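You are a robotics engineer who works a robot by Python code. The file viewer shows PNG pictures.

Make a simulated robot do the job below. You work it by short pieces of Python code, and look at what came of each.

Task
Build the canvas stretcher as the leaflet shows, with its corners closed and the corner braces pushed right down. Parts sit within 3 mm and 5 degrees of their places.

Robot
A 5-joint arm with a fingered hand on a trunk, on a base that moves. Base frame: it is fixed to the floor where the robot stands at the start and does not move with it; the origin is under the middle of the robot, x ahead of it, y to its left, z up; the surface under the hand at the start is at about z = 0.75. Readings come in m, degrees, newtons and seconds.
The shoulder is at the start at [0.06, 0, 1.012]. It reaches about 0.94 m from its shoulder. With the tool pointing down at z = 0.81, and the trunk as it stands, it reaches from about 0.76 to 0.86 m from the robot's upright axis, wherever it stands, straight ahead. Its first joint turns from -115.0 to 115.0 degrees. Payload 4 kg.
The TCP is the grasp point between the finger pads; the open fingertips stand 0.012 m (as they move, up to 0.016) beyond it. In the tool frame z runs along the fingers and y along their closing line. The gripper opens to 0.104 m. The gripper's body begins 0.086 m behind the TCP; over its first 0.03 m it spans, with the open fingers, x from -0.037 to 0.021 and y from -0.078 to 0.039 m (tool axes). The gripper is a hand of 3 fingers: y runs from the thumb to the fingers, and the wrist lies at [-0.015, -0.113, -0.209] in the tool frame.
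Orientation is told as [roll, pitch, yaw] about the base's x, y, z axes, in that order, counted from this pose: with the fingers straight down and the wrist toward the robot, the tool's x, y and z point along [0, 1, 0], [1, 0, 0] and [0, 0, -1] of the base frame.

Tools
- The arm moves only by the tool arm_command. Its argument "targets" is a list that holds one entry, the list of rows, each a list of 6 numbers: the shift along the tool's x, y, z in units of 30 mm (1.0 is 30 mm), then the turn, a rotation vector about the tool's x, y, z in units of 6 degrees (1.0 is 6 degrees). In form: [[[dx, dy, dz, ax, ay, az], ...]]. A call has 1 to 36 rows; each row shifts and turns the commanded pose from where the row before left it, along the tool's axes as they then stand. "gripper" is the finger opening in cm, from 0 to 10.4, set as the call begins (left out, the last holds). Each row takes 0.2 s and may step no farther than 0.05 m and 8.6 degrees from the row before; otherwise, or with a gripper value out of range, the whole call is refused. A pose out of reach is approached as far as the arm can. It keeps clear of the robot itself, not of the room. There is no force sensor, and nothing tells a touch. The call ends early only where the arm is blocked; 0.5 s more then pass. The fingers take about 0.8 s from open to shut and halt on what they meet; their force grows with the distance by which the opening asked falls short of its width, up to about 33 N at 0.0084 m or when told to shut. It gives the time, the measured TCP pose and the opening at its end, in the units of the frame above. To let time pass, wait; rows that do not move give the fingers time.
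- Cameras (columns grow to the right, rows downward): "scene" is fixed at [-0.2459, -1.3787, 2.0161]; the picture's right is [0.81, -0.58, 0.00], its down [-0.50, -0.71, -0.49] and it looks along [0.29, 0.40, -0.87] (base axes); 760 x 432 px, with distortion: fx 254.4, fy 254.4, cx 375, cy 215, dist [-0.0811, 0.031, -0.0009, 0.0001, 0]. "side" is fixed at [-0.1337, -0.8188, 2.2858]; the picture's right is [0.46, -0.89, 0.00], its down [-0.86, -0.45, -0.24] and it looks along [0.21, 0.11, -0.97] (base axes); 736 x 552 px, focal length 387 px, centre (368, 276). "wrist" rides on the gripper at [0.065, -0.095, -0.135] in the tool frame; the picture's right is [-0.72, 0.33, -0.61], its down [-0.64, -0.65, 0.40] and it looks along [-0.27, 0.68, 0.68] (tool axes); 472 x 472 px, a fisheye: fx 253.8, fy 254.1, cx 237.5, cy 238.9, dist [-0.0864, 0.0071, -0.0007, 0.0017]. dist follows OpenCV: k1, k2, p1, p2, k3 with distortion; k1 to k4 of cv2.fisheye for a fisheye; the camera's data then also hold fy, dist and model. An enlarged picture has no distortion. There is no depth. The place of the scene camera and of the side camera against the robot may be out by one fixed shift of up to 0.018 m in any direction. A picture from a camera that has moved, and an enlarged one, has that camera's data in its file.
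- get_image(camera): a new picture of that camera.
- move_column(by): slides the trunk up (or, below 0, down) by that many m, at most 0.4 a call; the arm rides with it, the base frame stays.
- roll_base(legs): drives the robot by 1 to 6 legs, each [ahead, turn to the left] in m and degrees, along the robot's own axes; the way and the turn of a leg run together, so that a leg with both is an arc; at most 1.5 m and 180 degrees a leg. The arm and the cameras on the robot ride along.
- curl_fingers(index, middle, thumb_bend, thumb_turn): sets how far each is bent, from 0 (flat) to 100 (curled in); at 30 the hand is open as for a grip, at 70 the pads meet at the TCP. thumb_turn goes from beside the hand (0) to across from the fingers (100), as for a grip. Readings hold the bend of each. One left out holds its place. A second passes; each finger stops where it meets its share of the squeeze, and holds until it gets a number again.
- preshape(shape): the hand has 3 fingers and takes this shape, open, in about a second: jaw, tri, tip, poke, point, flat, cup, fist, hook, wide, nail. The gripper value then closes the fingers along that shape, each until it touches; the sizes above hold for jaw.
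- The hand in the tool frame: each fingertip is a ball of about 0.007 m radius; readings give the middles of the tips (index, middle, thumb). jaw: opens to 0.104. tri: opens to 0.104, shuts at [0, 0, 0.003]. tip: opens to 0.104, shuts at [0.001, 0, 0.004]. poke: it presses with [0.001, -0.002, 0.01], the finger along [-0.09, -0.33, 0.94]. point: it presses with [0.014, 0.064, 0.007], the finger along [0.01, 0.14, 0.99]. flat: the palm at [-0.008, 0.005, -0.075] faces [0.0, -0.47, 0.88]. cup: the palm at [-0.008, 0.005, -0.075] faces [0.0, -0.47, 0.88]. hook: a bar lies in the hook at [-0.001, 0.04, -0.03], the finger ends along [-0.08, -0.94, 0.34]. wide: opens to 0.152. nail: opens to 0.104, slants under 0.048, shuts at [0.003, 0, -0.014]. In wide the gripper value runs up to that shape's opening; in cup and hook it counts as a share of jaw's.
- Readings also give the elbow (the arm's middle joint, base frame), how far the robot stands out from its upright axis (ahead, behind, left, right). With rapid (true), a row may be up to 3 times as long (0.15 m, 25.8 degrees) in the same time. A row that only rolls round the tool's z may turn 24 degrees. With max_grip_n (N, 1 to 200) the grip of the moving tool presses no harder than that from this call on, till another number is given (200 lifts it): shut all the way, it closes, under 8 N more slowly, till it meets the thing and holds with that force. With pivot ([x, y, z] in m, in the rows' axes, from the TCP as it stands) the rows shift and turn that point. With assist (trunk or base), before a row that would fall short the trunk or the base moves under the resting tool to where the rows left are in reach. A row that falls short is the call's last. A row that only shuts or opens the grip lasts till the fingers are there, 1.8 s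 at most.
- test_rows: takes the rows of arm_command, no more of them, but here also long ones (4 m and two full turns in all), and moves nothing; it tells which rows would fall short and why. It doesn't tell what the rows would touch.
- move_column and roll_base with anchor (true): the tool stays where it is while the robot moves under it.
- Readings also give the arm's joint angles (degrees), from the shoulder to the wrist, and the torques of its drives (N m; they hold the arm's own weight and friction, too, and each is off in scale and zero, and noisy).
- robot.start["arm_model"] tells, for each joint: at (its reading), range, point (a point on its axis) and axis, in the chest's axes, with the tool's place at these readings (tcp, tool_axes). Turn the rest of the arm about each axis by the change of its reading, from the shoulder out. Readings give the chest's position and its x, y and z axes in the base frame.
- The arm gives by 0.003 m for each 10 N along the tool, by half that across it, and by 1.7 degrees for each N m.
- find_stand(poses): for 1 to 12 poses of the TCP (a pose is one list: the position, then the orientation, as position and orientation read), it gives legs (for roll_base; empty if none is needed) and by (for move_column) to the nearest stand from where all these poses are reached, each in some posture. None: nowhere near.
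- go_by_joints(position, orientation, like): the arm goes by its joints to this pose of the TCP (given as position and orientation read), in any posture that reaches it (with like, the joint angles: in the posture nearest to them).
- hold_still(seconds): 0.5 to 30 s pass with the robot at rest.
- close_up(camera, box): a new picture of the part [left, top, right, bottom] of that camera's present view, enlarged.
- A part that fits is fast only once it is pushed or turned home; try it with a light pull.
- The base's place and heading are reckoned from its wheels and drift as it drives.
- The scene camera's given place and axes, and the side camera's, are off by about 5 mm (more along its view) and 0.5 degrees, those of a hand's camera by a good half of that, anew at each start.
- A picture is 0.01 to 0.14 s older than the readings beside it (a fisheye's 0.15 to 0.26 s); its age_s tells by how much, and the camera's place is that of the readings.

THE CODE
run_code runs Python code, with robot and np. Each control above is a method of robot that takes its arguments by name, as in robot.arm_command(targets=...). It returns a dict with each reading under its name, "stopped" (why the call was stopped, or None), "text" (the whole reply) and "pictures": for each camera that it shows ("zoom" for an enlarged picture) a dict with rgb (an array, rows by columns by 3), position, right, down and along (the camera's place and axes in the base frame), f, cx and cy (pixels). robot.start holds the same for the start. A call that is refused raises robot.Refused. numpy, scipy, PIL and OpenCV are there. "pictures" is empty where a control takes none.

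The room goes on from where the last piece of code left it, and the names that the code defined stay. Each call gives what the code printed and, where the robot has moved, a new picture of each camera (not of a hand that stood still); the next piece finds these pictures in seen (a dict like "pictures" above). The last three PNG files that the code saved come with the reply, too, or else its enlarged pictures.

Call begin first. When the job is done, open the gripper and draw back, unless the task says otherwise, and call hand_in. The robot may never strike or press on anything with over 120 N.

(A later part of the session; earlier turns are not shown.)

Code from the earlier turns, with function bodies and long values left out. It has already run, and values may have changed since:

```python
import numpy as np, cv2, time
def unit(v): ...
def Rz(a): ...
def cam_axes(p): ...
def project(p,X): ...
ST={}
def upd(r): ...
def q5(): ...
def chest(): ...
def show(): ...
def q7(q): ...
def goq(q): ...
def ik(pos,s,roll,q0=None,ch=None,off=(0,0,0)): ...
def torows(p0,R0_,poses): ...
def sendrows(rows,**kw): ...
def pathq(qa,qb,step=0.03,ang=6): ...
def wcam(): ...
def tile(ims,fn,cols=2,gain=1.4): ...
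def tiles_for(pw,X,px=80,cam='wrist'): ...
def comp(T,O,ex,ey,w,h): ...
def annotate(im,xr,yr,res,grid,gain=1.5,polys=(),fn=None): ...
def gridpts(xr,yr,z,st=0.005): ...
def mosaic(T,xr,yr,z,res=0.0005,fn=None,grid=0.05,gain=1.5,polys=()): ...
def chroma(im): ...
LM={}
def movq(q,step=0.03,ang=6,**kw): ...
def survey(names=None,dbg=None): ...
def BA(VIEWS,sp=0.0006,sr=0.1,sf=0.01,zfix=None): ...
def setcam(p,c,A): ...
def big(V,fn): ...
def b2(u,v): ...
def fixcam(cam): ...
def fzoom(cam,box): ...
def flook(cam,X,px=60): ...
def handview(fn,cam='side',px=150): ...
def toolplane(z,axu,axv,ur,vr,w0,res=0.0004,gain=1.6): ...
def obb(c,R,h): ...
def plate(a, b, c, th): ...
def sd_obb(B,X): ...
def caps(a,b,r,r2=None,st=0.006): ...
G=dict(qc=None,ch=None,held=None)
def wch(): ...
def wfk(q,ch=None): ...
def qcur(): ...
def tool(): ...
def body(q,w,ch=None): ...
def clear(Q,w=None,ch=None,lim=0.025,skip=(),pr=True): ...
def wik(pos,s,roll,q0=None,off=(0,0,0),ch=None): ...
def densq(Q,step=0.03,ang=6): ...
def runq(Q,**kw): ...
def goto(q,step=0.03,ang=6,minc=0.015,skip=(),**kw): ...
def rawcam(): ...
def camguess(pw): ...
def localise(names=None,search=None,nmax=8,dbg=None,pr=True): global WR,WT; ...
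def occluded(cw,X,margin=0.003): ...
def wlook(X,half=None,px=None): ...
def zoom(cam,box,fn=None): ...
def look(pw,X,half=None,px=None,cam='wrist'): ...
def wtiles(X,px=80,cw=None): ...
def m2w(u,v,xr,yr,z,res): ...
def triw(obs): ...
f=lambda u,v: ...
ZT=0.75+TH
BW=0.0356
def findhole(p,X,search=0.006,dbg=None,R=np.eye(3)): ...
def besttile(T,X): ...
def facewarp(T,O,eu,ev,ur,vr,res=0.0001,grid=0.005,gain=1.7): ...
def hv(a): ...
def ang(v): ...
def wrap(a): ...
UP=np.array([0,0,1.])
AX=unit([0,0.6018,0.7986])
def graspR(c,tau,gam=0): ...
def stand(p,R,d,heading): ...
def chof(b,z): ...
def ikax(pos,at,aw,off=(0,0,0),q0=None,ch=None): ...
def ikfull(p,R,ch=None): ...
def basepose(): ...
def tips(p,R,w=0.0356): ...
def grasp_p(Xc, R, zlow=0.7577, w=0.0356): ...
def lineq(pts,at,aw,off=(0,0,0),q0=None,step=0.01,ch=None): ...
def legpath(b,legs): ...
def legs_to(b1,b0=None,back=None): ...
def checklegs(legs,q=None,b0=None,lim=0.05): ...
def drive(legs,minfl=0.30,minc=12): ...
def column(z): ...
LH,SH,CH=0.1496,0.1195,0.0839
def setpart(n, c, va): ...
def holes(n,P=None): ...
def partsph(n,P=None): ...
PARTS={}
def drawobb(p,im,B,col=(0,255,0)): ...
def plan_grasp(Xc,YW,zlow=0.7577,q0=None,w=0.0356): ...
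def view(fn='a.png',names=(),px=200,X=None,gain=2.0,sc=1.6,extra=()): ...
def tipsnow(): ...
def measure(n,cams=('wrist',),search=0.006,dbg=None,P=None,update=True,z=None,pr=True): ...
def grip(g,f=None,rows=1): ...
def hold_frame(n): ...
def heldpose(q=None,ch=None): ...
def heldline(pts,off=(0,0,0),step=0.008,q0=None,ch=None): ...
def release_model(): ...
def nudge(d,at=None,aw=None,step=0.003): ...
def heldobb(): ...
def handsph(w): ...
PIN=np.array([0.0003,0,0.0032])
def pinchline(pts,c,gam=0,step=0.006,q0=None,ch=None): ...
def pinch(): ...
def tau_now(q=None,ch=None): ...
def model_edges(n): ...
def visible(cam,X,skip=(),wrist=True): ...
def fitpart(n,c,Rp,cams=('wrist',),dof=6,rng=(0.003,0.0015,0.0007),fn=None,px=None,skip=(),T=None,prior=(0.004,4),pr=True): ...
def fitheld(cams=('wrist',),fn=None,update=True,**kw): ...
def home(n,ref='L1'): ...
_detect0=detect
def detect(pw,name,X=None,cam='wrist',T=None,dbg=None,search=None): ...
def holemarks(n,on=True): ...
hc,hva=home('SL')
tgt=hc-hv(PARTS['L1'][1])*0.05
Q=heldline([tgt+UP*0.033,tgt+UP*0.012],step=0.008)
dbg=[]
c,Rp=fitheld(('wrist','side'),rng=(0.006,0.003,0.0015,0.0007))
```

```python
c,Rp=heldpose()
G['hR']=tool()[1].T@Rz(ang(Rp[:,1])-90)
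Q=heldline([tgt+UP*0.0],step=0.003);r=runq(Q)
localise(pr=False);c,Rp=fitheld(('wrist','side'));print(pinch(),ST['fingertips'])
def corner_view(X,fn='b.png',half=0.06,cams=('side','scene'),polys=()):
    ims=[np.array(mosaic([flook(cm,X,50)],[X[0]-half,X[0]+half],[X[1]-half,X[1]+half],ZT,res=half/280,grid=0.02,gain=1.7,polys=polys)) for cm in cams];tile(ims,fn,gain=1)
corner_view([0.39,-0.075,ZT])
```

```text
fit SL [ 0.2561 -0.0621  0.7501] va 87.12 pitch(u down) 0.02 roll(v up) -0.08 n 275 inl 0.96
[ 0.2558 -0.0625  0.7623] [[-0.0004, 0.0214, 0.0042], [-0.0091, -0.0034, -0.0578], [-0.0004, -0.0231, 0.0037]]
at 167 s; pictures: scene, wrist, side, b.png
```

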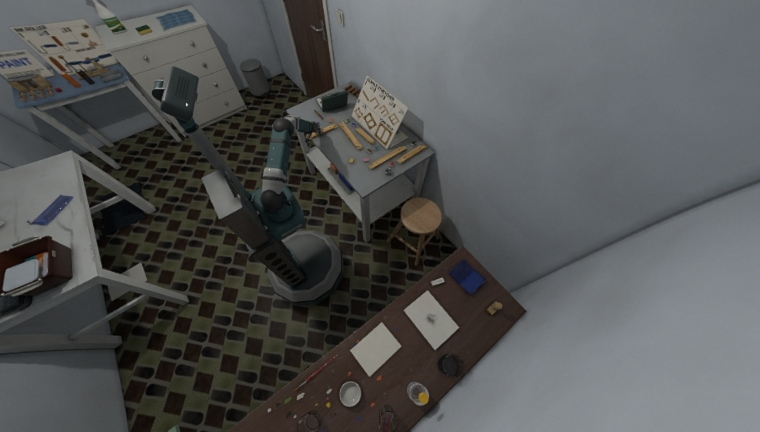

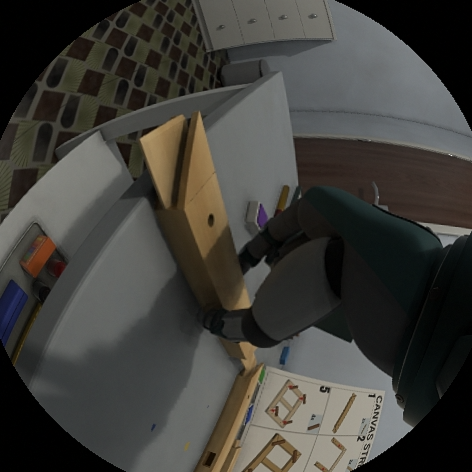

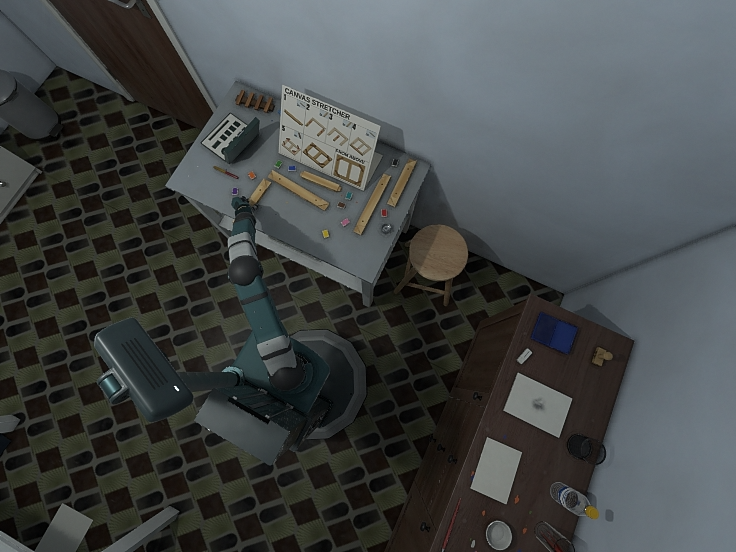

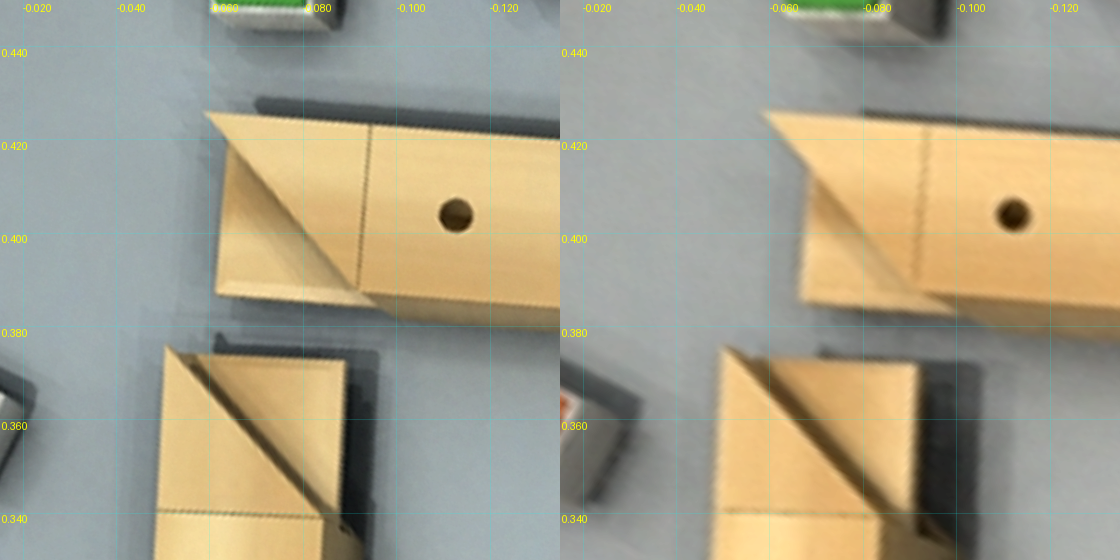

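```python
def relerr(n,c,va,ref='L1'):
    hc,hva=home(n,ref);c1,va1=PARTS[ref];u=hv(va1-90);v=hv(va1);d=c-hc;dy=wrap(va-hva)
    L=dict(S=SH,C=CH,L=0)[n[0]]
    lat=d@u;tip=lat-np.radians(dy)*L
    print('  %s gap %.2f  lat(+right) centre %.2f tip %.2f tail %.2f  yaw %.2f'%(n,-1000*d@v,1000*lat,1000*tip,1000*(lat+np.radians(dy)*L),dy));return -d@v,lat,dy
def observe(cams=('wrist','side'),ref=True,fn=None,**kw):
    localise(pr=False,nmax=5);c,Rp=fitheld(cams,fn=fn,**kw)
    if ref: measure('L1',cams=('side','scene'),pr=False);holemarks('L1');print('  L1',PARTS['L1'])
    return c,ang(Rp[:,1])
def slide_to(cT,vaT,c,va,step=0.003,dz=0.0,gam=0):
    # move the pinch so that the bar (seen at c,va) comes to cT,vaT ; the hand may pivot about the pinch line
    p,R=tool();pn=p+R@PIN;dy=wrap(vaT-va);off=Rz(dy)@(pn-c);t=cT+off;t[2]=pn[2]+dz
    Q=pinchline([t],ang(R[:,1])+dy,gam,step=step)
    n=len(Q)-1;k=int(np.ceil(abs(dy)/0.7))
    if k>n: Q=pinchline([t],ang(R[:,1])+dy,gam,step=np.linalg.norm(t-pn)/k+1e-6)
    r=runq(Q);p,R=tool();G['hp']=R.T@(np.r_[cT[:2],0.75]-p);G['hR']=R.T@Rz(vaT-90);return r
va=ang(Rp[:,1]);relerr('SL',c,va)
hc,hva=home('SL');u1=hv(PARTS['L1'][1]-90);v1=hv(PARTS['L1'][1])
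slide_to(hc-v1*0.039-u1*0.0005,hva,c,va,dz=-0.0003)
c,va=observe();relerr('SL',c,va);corner_view([0.39,-0.075,ZT])
```

```text
SL gap 49.85  lat(+right) centre -0.72 tip -4.45 tail 3.00  yaw 1.78
fit SL [ 0.2669 -0.0639  0.7507] va 85.31 pitch(u down) 0.20 roll(v up) -0.10 n 276 inl 0.98
  L1 (array([ 0.3964, -0.2065,  0.75  ]), -4.667841697795666)
  SL gap 38.94  lat(+right) centre 0.22 tip 0.27 tail 0.17  yaw -0.02
at 169 s; pictures: scene, wrist, side, b.png
```

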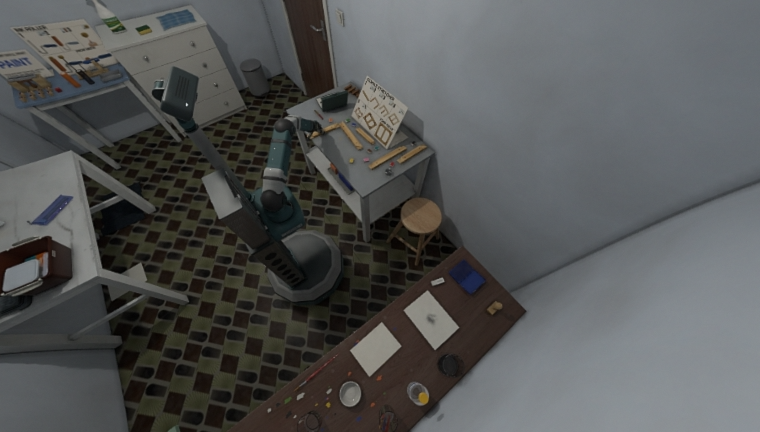

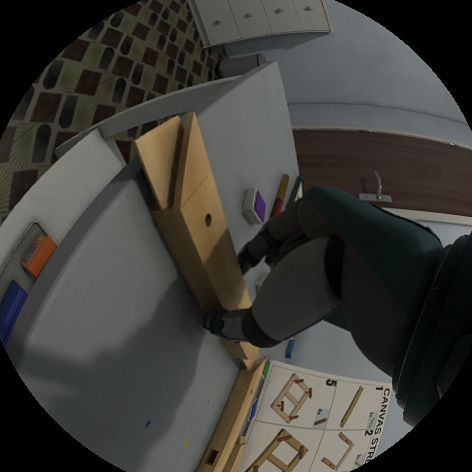

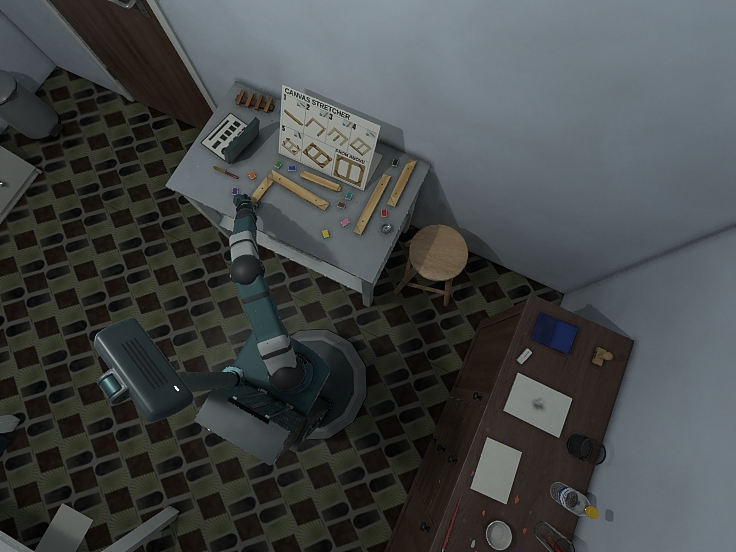

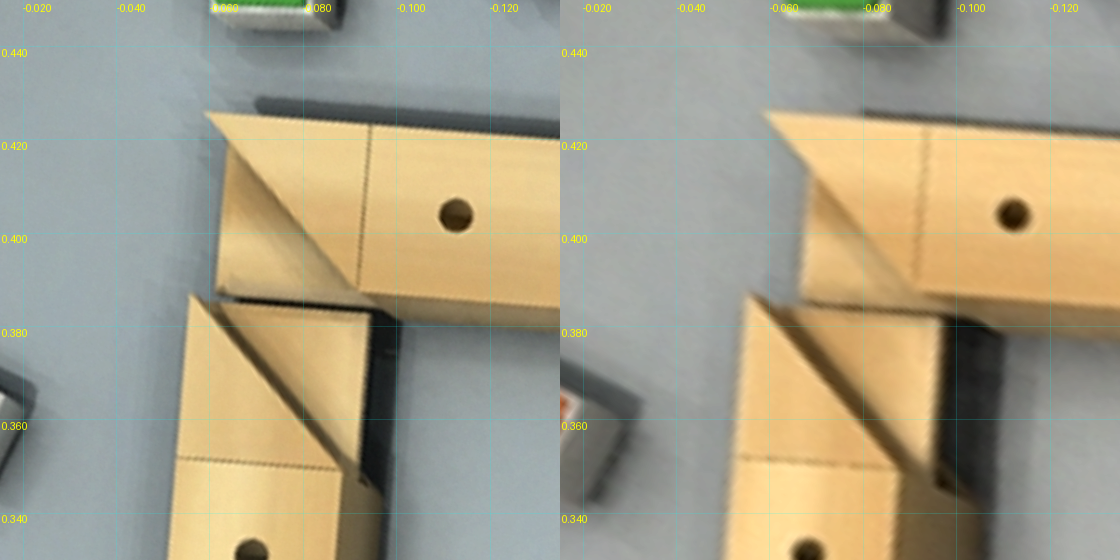

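```python
slide_to(hc-v1*0.038-u1*0.0008,hva,c,va,dz=-0.0005)
c,va=observe();relerr('SL',c,va)
slide_to(hc-v1*0.027-u1*0.0008,hva,c,va,step=0.002)
c,va=observe(skip=('L1',));relerr('SL',c,va);corner_view([0.39,-0.075,ZT])
```

```text
fit SL [ 0.2682 -0.0627  0.75  ] va 85.35 pitch(u down) -0.05 roll(v up) 0.26 n 277 inl 0.97
  L1 (array([ 0.3964, -0.2065,  0.75  ]), -4.667597964876165)
  SL gap 37.75  lat(+right) centre -1.14 tip -1.17 tail -1.11  yaw 0.01
fit SL [ 0.2783 -0.0646  0.75  ] va 85.34 pitch(u down) -0.09 roll(v up) 0.18 n 277 inl 0.97
  L1 (array([ 0.3964, -0.2065,  0.75  ]), -4.668712390275459)
  SL gap 27.57  lat(+right) centre -0.03 tip -0.04 tail -0.01  yaw 0.01
at 172 s; pictures: scene, wrist, side, b.png
```

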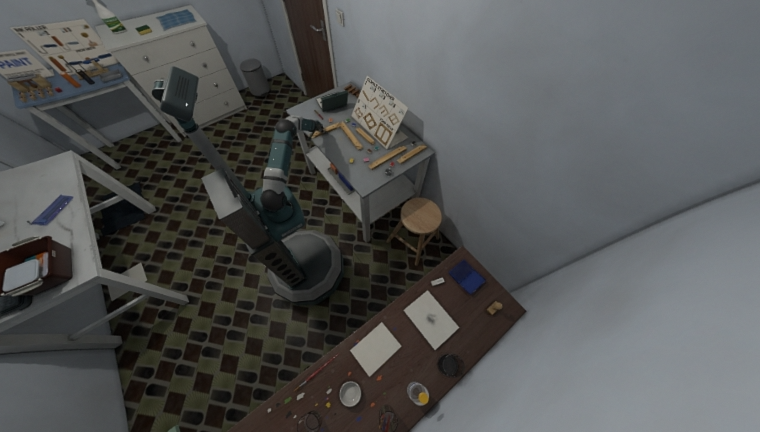

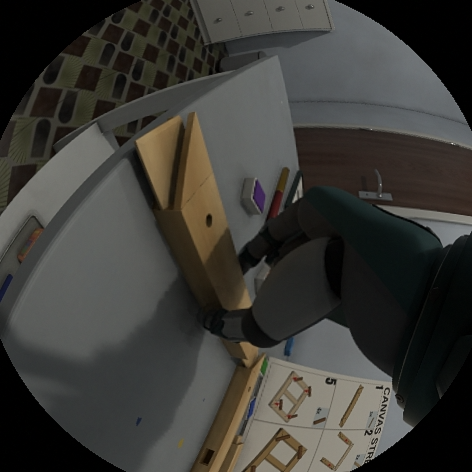

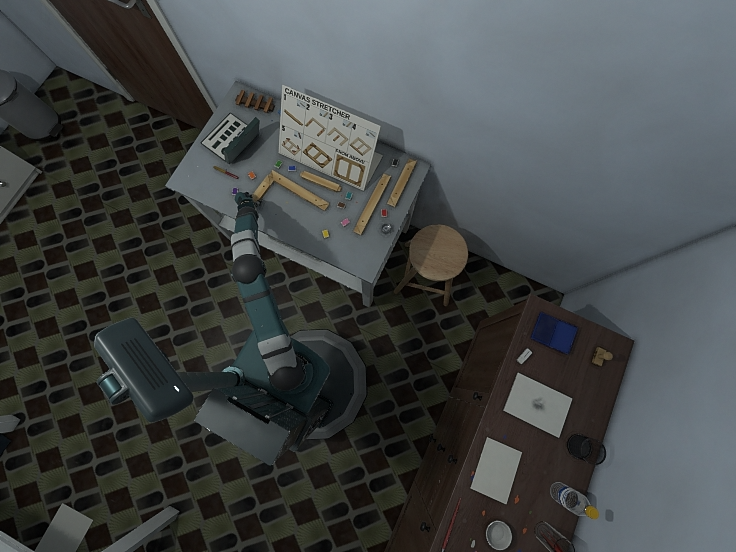

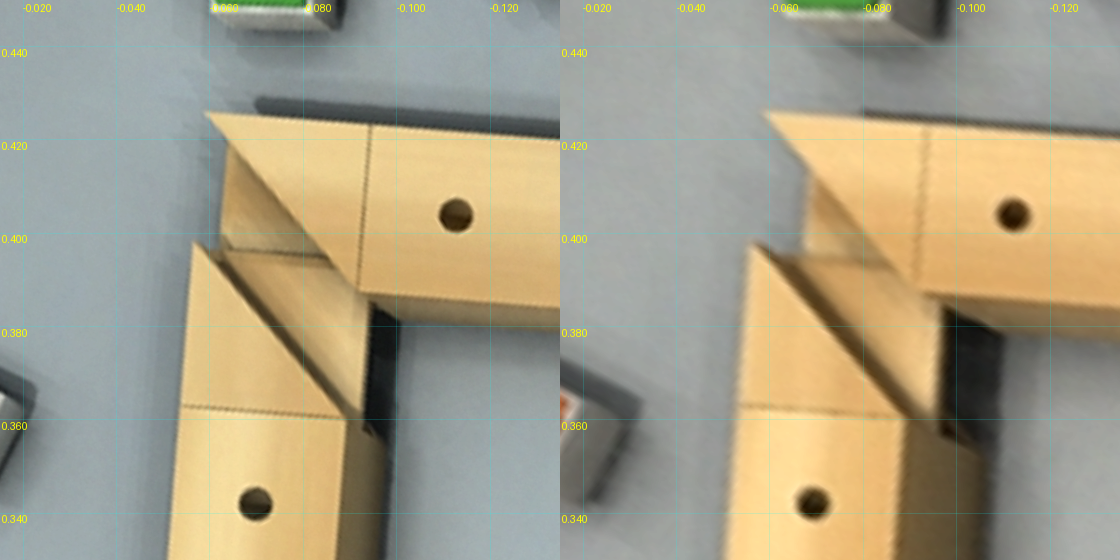

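```python
for gap,lat in((0.015,0.0007),(0.006,0.0005),(0.002,0.0003)):
    hc,hva=home('SL');u1=hv(PARTS['L1'][1]-90);v1=hv(PARTS['L1'][1]);old=PARTS['L1']
    slide_to(hc-v1*gap-u1*lat,hva,c,va,step=0.002)
    c,va=observe(skip=('L1',));relerr('SL',c,va)
    if np.linalg.norm(PARTS['L1'][0]-old[0])>0.0007: print('L1 moved');break
corner_view([0.39,-0.075,ZT])
```

```text
fit SL [ 0.2904 -0.0644  0.75  ] va 85.55 pitch(u down) -0.06 roll(v up) 0.21 n 278 inl 0.96
  L1 (array([ 0.3964, -0.2065,  0.75  ]), -4.664131876430162)
  SL gap 15.51  lat(+right) centre -1.23 tip -1.68 tail -0.78  yaw 0.22
fit SL [ 0.3006 -0.0658  0.7498] va 85.40 pitch(u down) -0.05 roll(v up) 0.36 n 276 inl 0.98
  L1 (array([ 0.3964, -0.2065,  0.75  ]), -4.66767394003989)
  SL gap 5.20  lat(+right) centre -0.62 tip -0.76 tail -0.49  yaw 0.06
fit SL [ 0.3036 -0.0664  0.7499] va 85.29 pitch(u down) -0.02 roll(v up) 0.28 n 277 inl 0.99
  L1 (array([ 0.3964, -0.2065,  0.75  ]), -4.6690803519454676)
  SL gap 2.15  lat(+right) centre -0.34 tip -0.25 tail -0.43  yaw -0.04
at 177 s; pictures: scene, wrist, side, b.png
```

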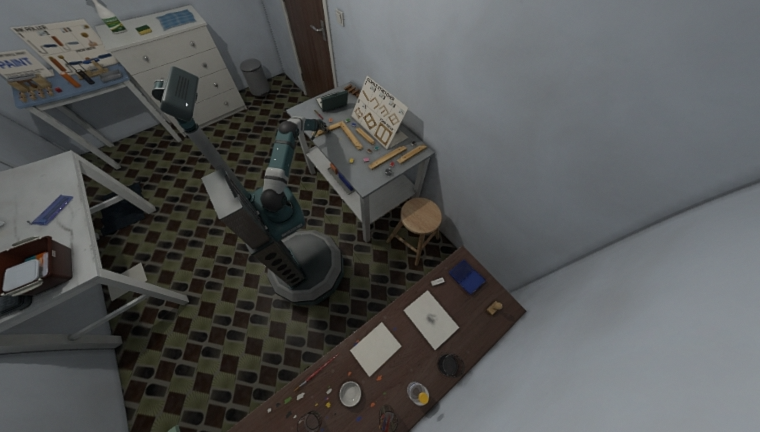

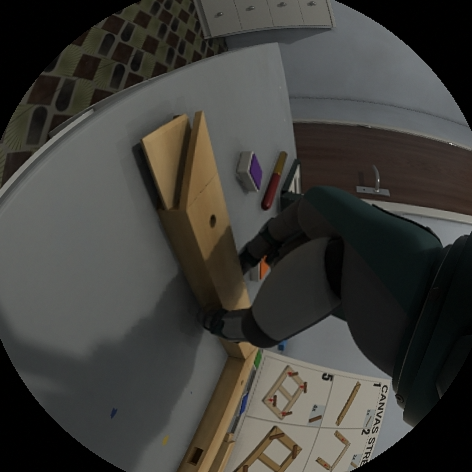

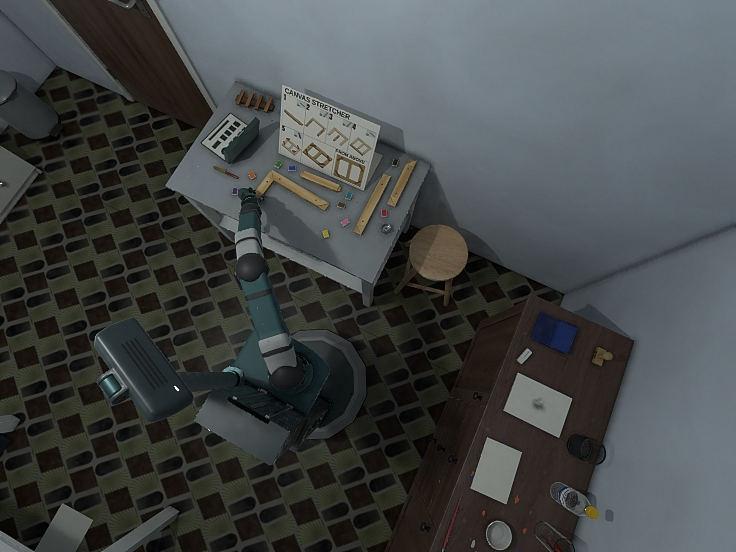

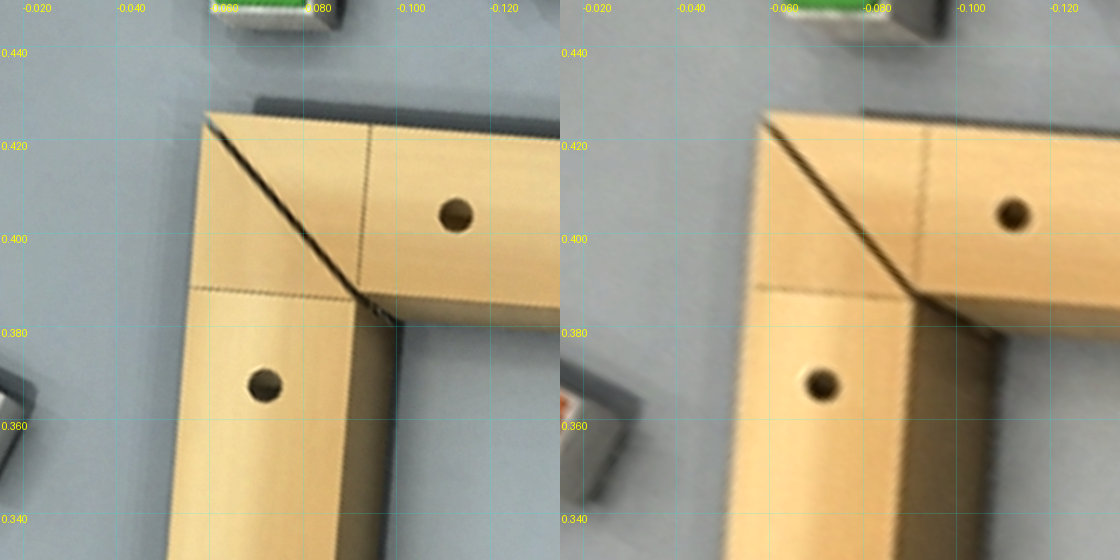

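```python
slide_to(hc+v1*0.001+u1*0.0002,hva,c,va,step=0.001)
c,va=observe(skip=('L1',));relerr('SL',c,va);print(ST['joint torques'])
corner_view([0.39,-0.075,ZT],half=0.045)
```

```text
fit SL [ 0.3064 -0.067   0.7498] va 85.24 pitch(u down) -0.00 roll(v up) 0.37 n 278 inl 0.96
  L1 (array([ 0.397 , -0.2073,  0.75  ]), -5.079158935405303)
  SL gap 0.90  lat(+right) centre 0.06 tip -0.61 tail 0.73  yaw 0.32
[-0.09, -20.1, 0.68, -4.9, 0.16, -0.51, 0.12]
at 179 s; pictures: scene, wrist, side, b.png
```

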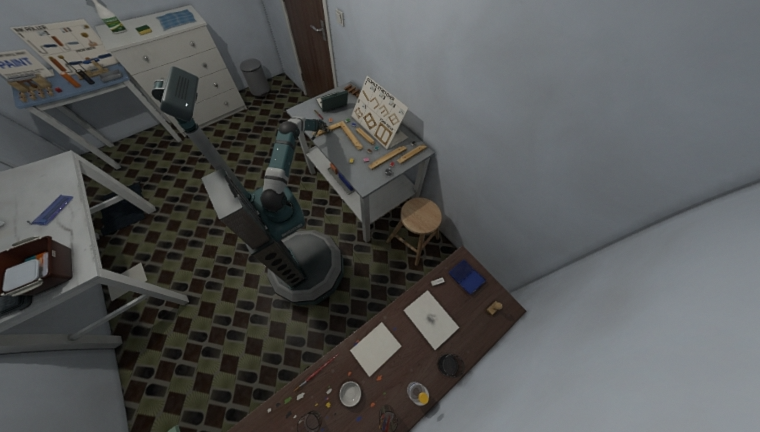

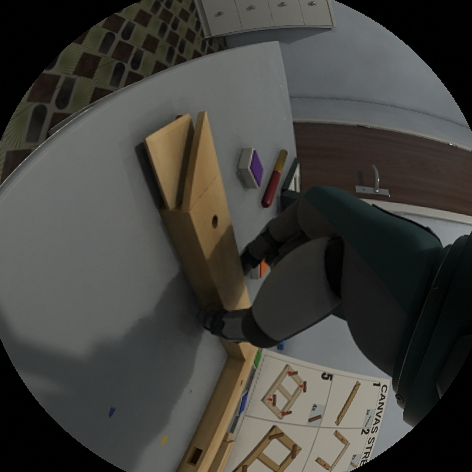

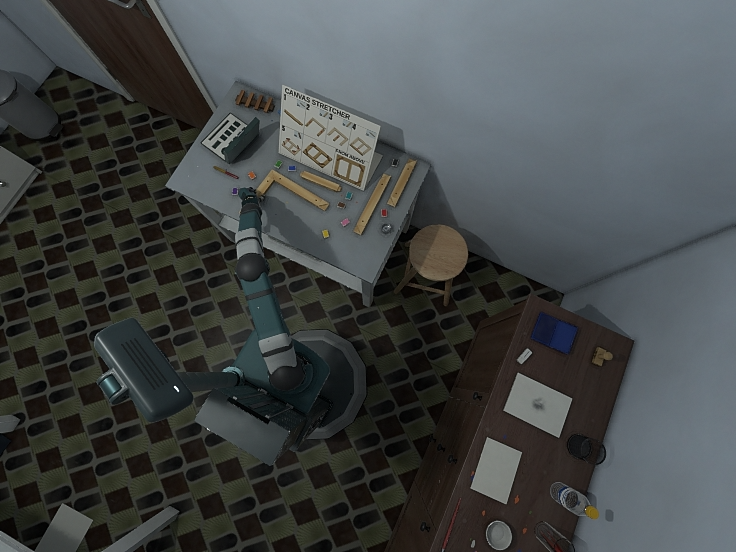

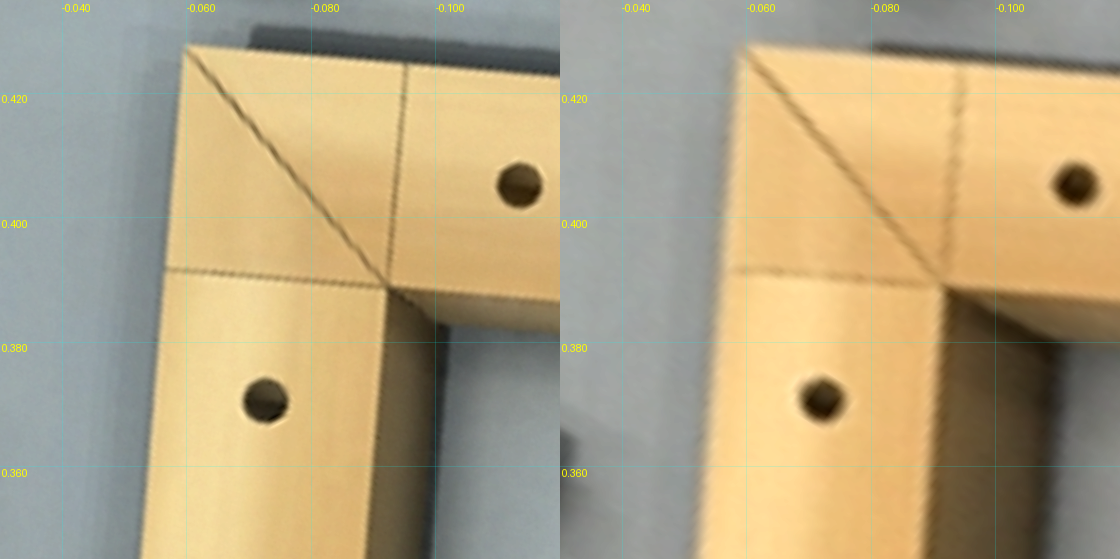

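```python
slide_to(c-v1*0.003,va,c,va,step=0.001)
c,va=observe(skip=('L1',));relerr('SL',c,va);print(ST['joint torques'])
corner_view([0.39,-0.075,ZT],half=0.045)
```

```text
fit SL [ 0.3049 -0.067   0.7499] va 85.11 pitch(u down) -0.04 roll(v up) 0.48 n 279 inl 0.97
  L1 (array([ 0.397 , -0.2074,  0.75  ]), -5.013162659341589)
  SL gap 2.39  lat(+right) centre 0.04 tip -0.22 tail 0.30  yaw 0.12
[-1.09, -20.18, 0.05, -4.42, 0.26, -0.61, 0.19]
at 180 s; pictures: scene, wrist, side, b.png
```

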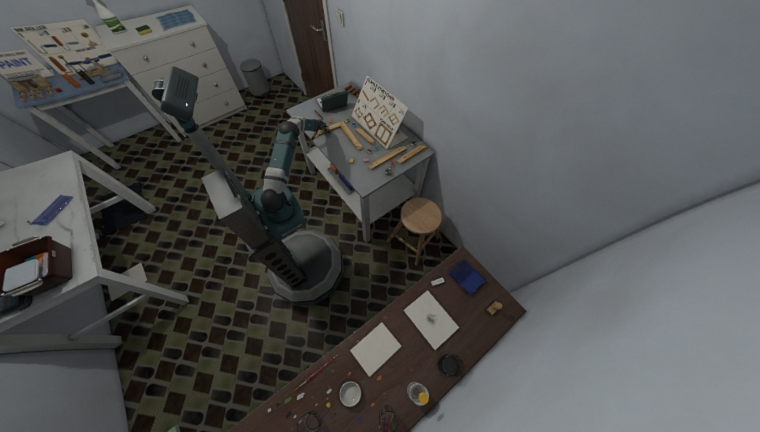

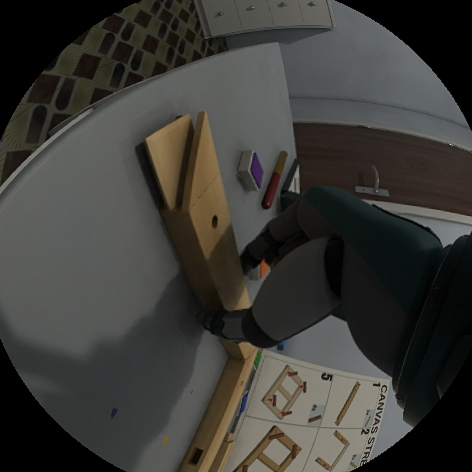

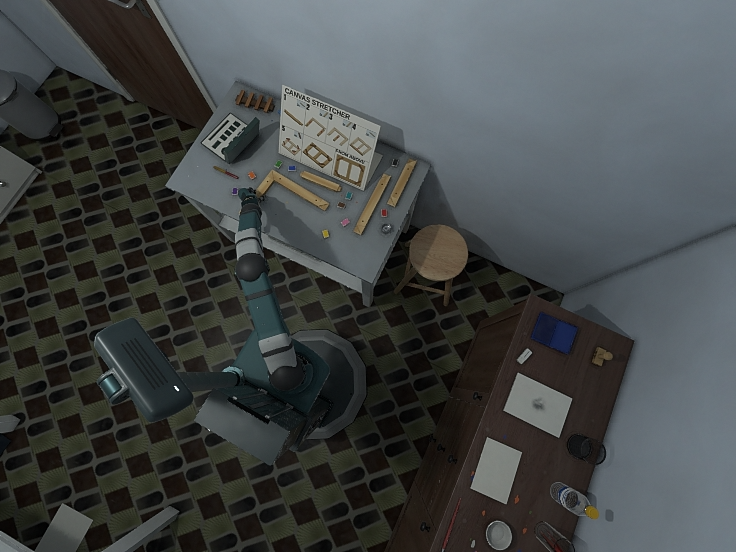

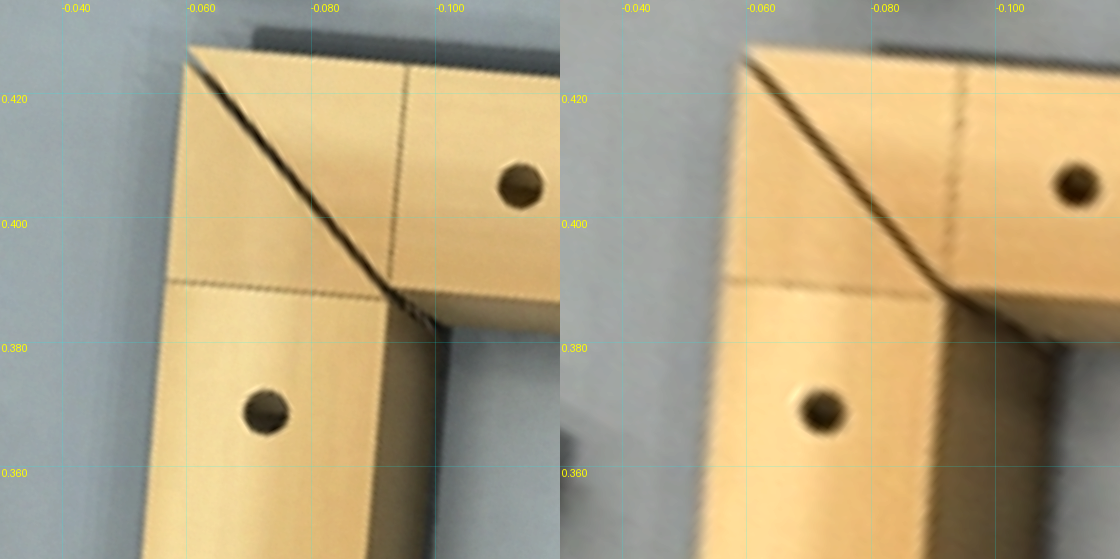

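```python
hc,hva=home('SL');u1=hv(PARTS['L1'][1]-90);v1=hv(PARTS['L1'][1])
slide_to(hc+v1*0.0008+u1*0.0002,hva-0.2,c,va,step=0.001)
c,va=observe(skip=('L1',));relerr('SL',c,va);print(ST['joint torques'])
corner_view([0.39,-0.075,ZT],half=0.045)
```

```text
fit SL [ 0.3062 -0.0672  0.75  ] va 84.70 pitch(u down) 0.02 roll(v up) 0.34 n 281 inl 0.95
  L1 (array([ 0.3971, -0.2082,  0.75  ]), -5.147240773423505)
  SL gap 1.47  lat(+right) centre -0.53 tip -0.21 tail -0.84  yaw -0.15
[-0.03, -20.5, 0.52, -4.93, 0.18, -0.7, 0.12]
at 182 s; pictures: scene, wrist, side, b.png
```

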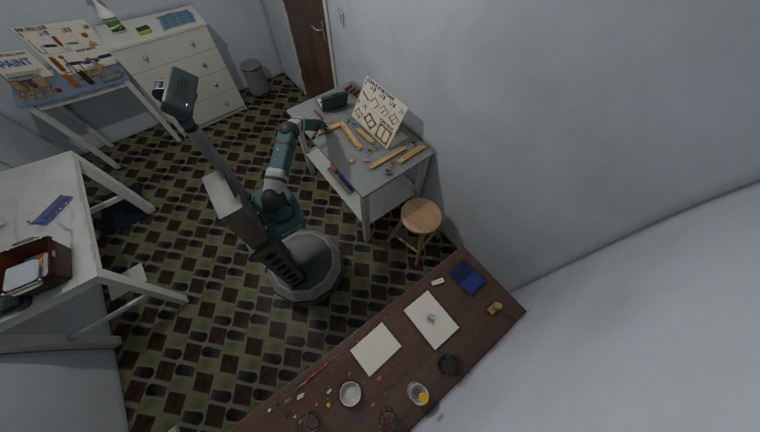

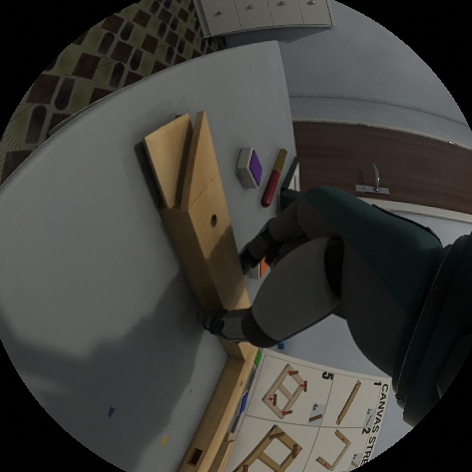

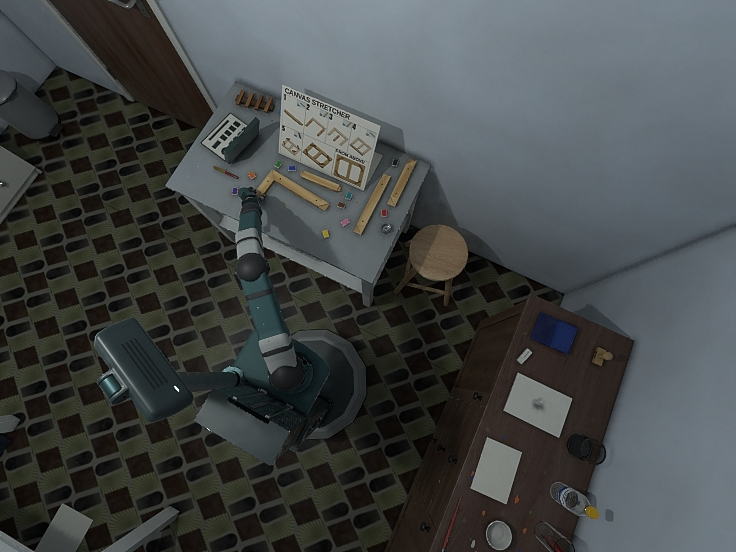

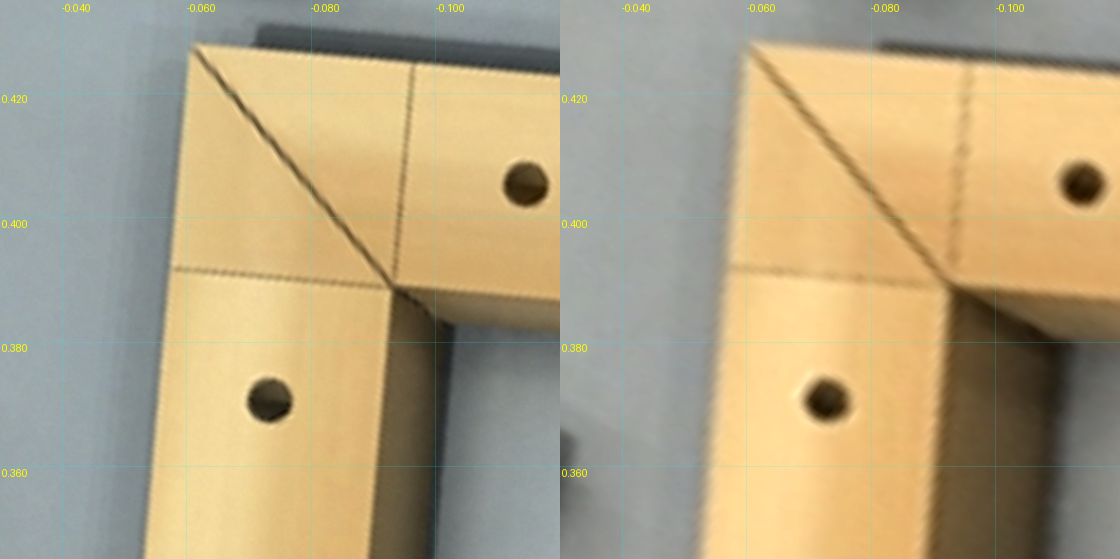

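```python
u1=hv(PARTS['L1'][1]-90);v1=hv(PARTS['L1'][1])
slide_to(c+v1*0.0016,va,c,va,step=0.0008)
c,va=observe(skip=('L1',));relerr('SL',c,va);print(ST['joint torques'])
corner_view([0.39,-0.075,ZT],half=0.045)
```

```text
fit SL [ 0.3076 -0.0684  0.7499] va 85.62 pitch(u down) 0.08 roll(v up) 0.33 n 277 inl 0.96
  L1 (array([ 0.3974, -0.2085,  0.75  ]), -5.391841363042403)
  SL gap 0.78  lat(+right) centre 0.72 tip -1.39 tail 2.83  yaw 1.01
[-0.23, -19.44, 0.4, -4.32, 0.23, -0.42, 0.07]
at 183 s; pictures: scene, wrist, side, b.png
```

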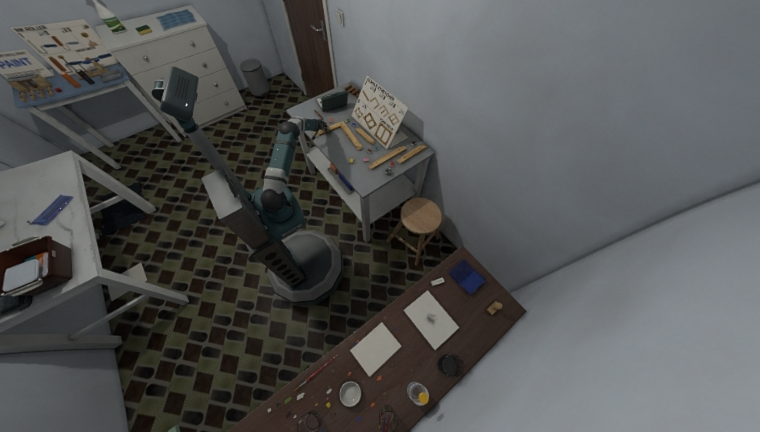

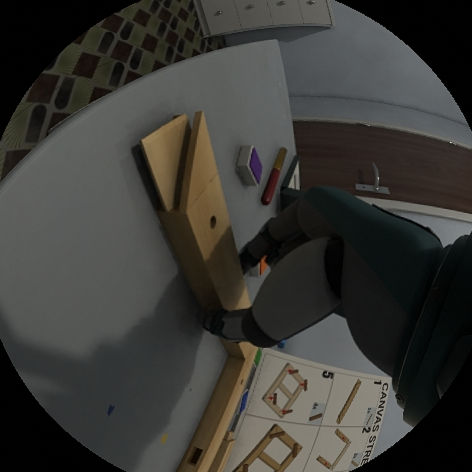

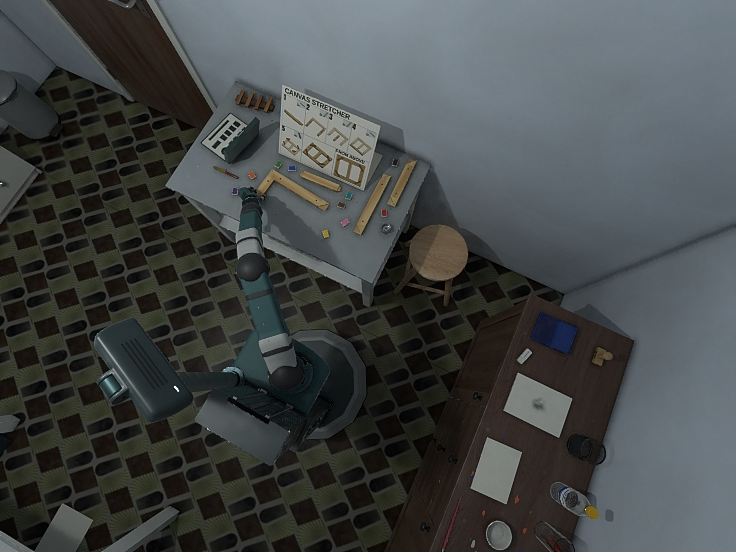

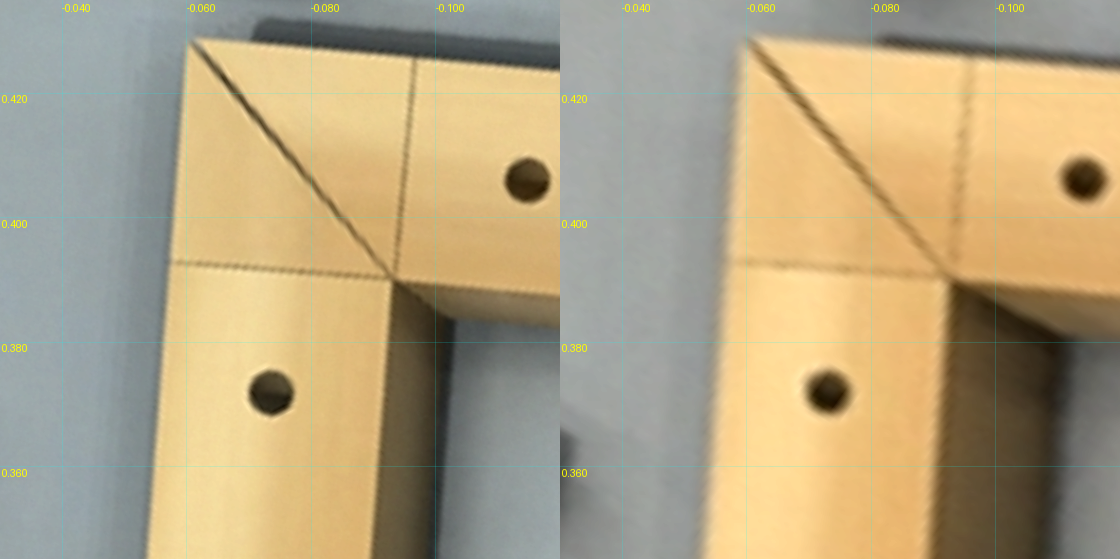

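```python
def home(n,ref='L1'):
    c,va=PARTS[ref];u=hv(va-90);v=hv(va)
    if n=='SL': return c-u*0.132-v*0.102,wrap(va+90)
    if n=='SR': return c+u*0.132-v*0.102,wrap(va-90)
    if n=='CB': return c-v*0.102,wrap(va-90)
    if n=='L2': return c-v*0.204,wrap(va+180)
grip(0,5)
c,va=observe(skip=('L1',));relerr('SL',c,va)
hc,hva=home('SL');u1=hv(PARTS['L1'][1]-90);v1=hv(PARTS['L1'][1])
slide_to(hc-v1*0.0003-u1*0.0005,hva,c,va,step=0.0008)
c,va=observe(skip=('L1',));relerr('SL',c,va)
grip(4.8)
c,va=observe(skip=('L1',),dof=3);relerr('SL',c,va)
corner_view([0.39,-0.075,ZT],half=0.045)
```

```text
grip 0.0309 [[-0.0008, 0.0222, 0.0045], [-0.0091, -0.0034, -0.0578], [-0.0015, -0.0243, 0.0033]] [58.0, 100.0, 58.0, 100.0]
fit SL [ 0.308  -0.0685  0.7498] va 85.59 pitch(u down) 0.04 roll(v up) 0.37 n 277 inl 0.96
  L1 (array([ 0.3973, -0.2086,  0.75  ]), -5.449416209885612)
  SL gap 0.26  lat(+right) centre 1.10 tip -1.07 tail 3.27  yaw 1.04
fit SL [ 0.3087 -0.067   0.7499] va 84.97 pitch(u down) -0.01 roll(v up) 0.42 n 277 inl 0.97
  L1 (array([ 0.3974, -0.2086,  0.75  ]), -5.514223660392474)
  SL gap -0.07  lat(+right) centre -0.45 tip -1.46 tail 0.56  yaw 0.49
grip 0.0472 [[0.0006, 0.0316, 0.004], [-0.0085, -0.0037, -0.0479], [0.0006, -0.0332, 0.0041]] [51.0, 93.0, 53.0, 100.0]
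fit SL [ 0.3092 -0.0662  0.7493] va 84.77 pitch(u down) 0.02 roll(v up) 0.45 n 260 inl 0.90
  L1 (array([ 0.3974, -0.2086,  0.75  ]), -5.523303625257142)
  SL gap -0.46  lat(+right) centre -1.20 tip -1.81 tail -0.59  yaw 0.29
at 187 s; pictures: scene, wrist, side, b.png
```

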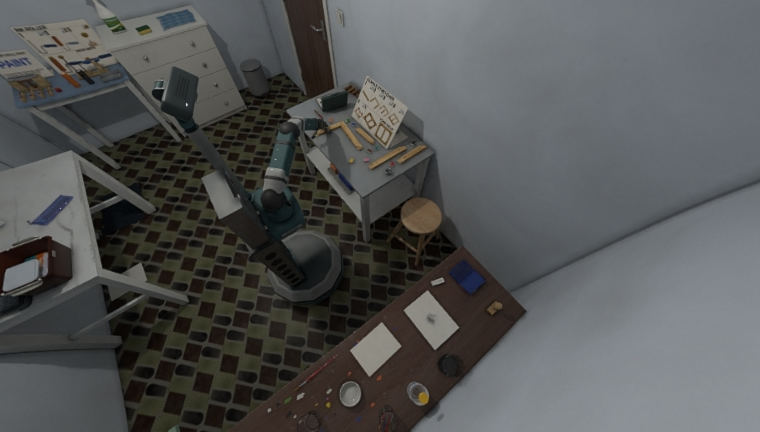

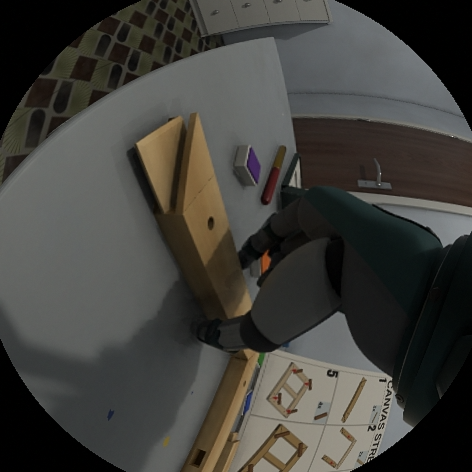

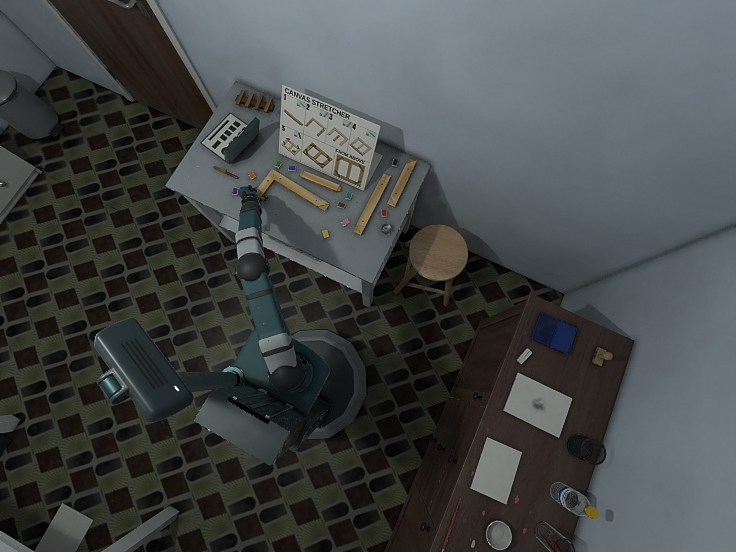

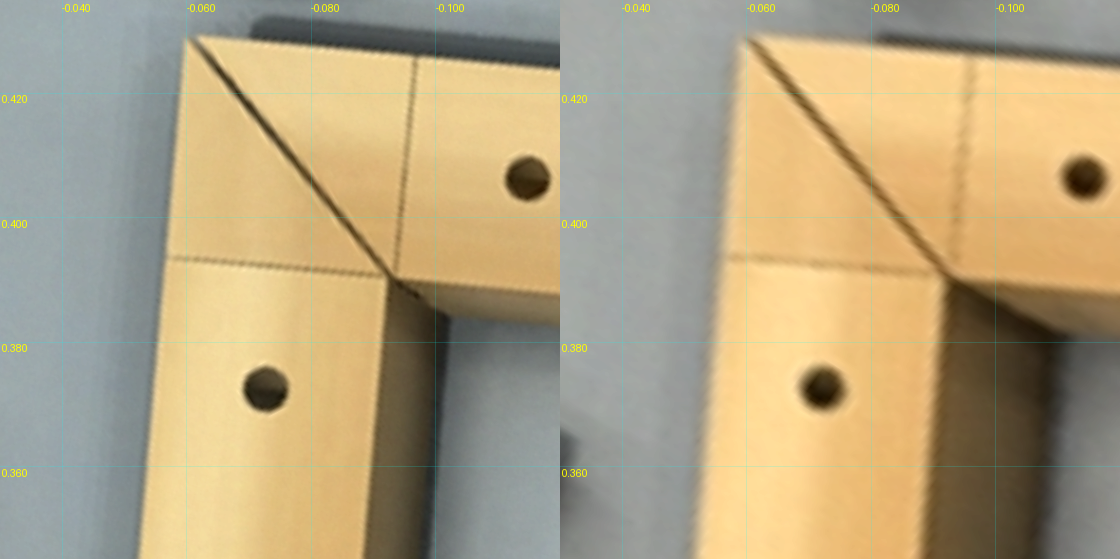

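```python
G['held']=None;setpart('SL',c,va)
p0=pinch();Q=pinchline([p0+[0,0,0.03],p0+[-0.01,-0.02,0.16]],ang(tool()[1][:,1]),step=0.012);clear(Q,w=0.048)
r=runq(Q)
measure('SL',cams=('side','scene'));relerr('SL',*PARTS['SL']);measure('SR',cams=('side','scene'));measure('L2',cams=('side','scene'))
c,va=PARTS['SR']
for tau,d in[(-30,0.67),(-35,0.67),(-40,0.67),(-45,0.67),(-50,0.67)]:
    R=graspR(va,tau,0);p=c+UP*0.0115-R@PIN;b=stand(p,R,d,0);ch=chof(b,1.08);q,e=ikfull(p,R,ch)
    print(tau,'radial',round(ang(R@AX),1),'base',b,q,e);clear([q],w=0.048,ch=ch,lim=0.04)
```

```text
clear: [(3.3, 'table', 'thumb', 0), (3.7, 'table', 'index', 0), (6.2, 'SL', 'index', 0), (6.2, 'SL', 'thumb', 0), (18.9, 'SL', 'middle', 0)]
SL [('scene', array([ 0.2446, -0.0614]))]
SL [('side', array([ 0.3726, -0.0726])), ('scene', array([ 0.3725, -0.0721]))]
SL centre [ 0.3086 -0.0669] va 85.09 spacing 128.45
  SL gap 0.07  lat(+right) centre -0.49 tip -1.78 tail 0.80  yaw 0.62
SR [('side', array([ 0.7016, -0.5841])), ('scene', array([ 0.702 , -0.5845]))]
SR [('side', array([ 0.5737, -0.5899])), ('scene', array([ 0.5738, -0.5903]))]
SR centre [ 0.6378 -0.5872] va -87.42 spacing 128.19
L2 [('side', array([ 0.5841, -0.5165])), ('scene', array([ 0.5844, -0.5164]))]
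L2 [('side', array([ 0.3962, -0.5221])), ('scene', array([ 0.3959, -0.5221]))]
L2 centre [ 0.4902 -0.5193] va -88.29 spacing 188.3
-30 radial -53.9 base [0.0581 0.0618 0.    ] [53.8485 84.3439 34.5348 14.8842 43.8164] 7.645896240920382e-05
clear: [(3.5, 'table', 'thumb', 0), (4.2, 'table', 'index', 0), (6.2, 'SR', 'index', 0), (6.2, 'SR', 'thumb', 0), (9.7, 'leaflet', 'cam', 0), (10.0, 'SR', 'middle', 0), (11.1, 'L2', 'thumb', 0), (27.3, 'table', 'middle', 0)]
-35 radial -50.1 base [0.009  0.0344 0.    ] [50.1365 86.3423 32.3941 12.126  49.3263] 8.324282600966521e-05
clear: [(3.5, 'table', 'thumb', 0), (4.3, 'table', 'index', 0), (6.2, 'SR', 'index', 0), (6.2, 'SR', 'thumb', 0), (7.6, 'SR', 'middle', 0), (10.9, 'L2', 'thumb', 0), (13.8, 'leaflet', 'cam', 0), (24.9, 'table', 'middle', 0)]
-40 radial -47.0 base [-0.0329  0.0091  0.    ] [46.9489 88.8255 29.4904  9.4063 54.3558] 8.936273746393949e-05
clear: [(3.5, 'table', 'thumb', 0), (4.3, 'table', 'index', 0), (5.0, 'SR', 'middle', 0), (6.2, 'SR', 'index', 0), (6.2, 'SR', 'thumb', 0), (10.6, 'L2', 'thumb', 0), (20.0, 'leaflet', 'cam', 0), (22.2, 'table', 'middle', 0), (35.7, 'SR', 'palm', 0)]
-45 radial -44.2 base [-0.0683 -0.0137  0.    ] [44.2346 92.0646 25.2722  7.0494 58.964 ] 9.478688905231078e-05
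clear: [(2.3, 'SR', 'middle', 0), (3.4, 'table', 'thumb', 0), (4.3, 'table', 'index', 0), (6.2, 'SR', 'index', 0), (6.2, 'SR', 'thumb', 0), (10.1, 'L2', 'thumb', 0), (19.4, 'table', 'middle', 0), (26.9, 'leaflet', 'cam', 0), (29.4, 'SR', 'palm', 0)]
-50 radial -42.0 base [-0.0981 -0.0338  0.    ] [41.9423 97.5091 16.8794  6.5024 63.2107] 9.948819457476473e-05
clear: [(-0.6, 'SR', 'middle', 0), (3.4, 'table', 'thumb', 0), (4.3, 'table', 'index', 0), (6.2, 'SR', 'index', 0), (6.2, 'SR', 'thumb', 0), (9.7, 'L2', 'thumb', 0), (16.5, 'table', 'middle', 0), (22.6, 'SR', 'palm', 0), (33.7, 'leaflet', 'cam', 0), (34.5, 'L2', 'palm', 0), (36.8, 'L2', 'wrist', 0)]
at 191 s; pictures: scene, wrist, side, 1017_zoom.png, 1018_zoom.png, 1019_zoom.png
```

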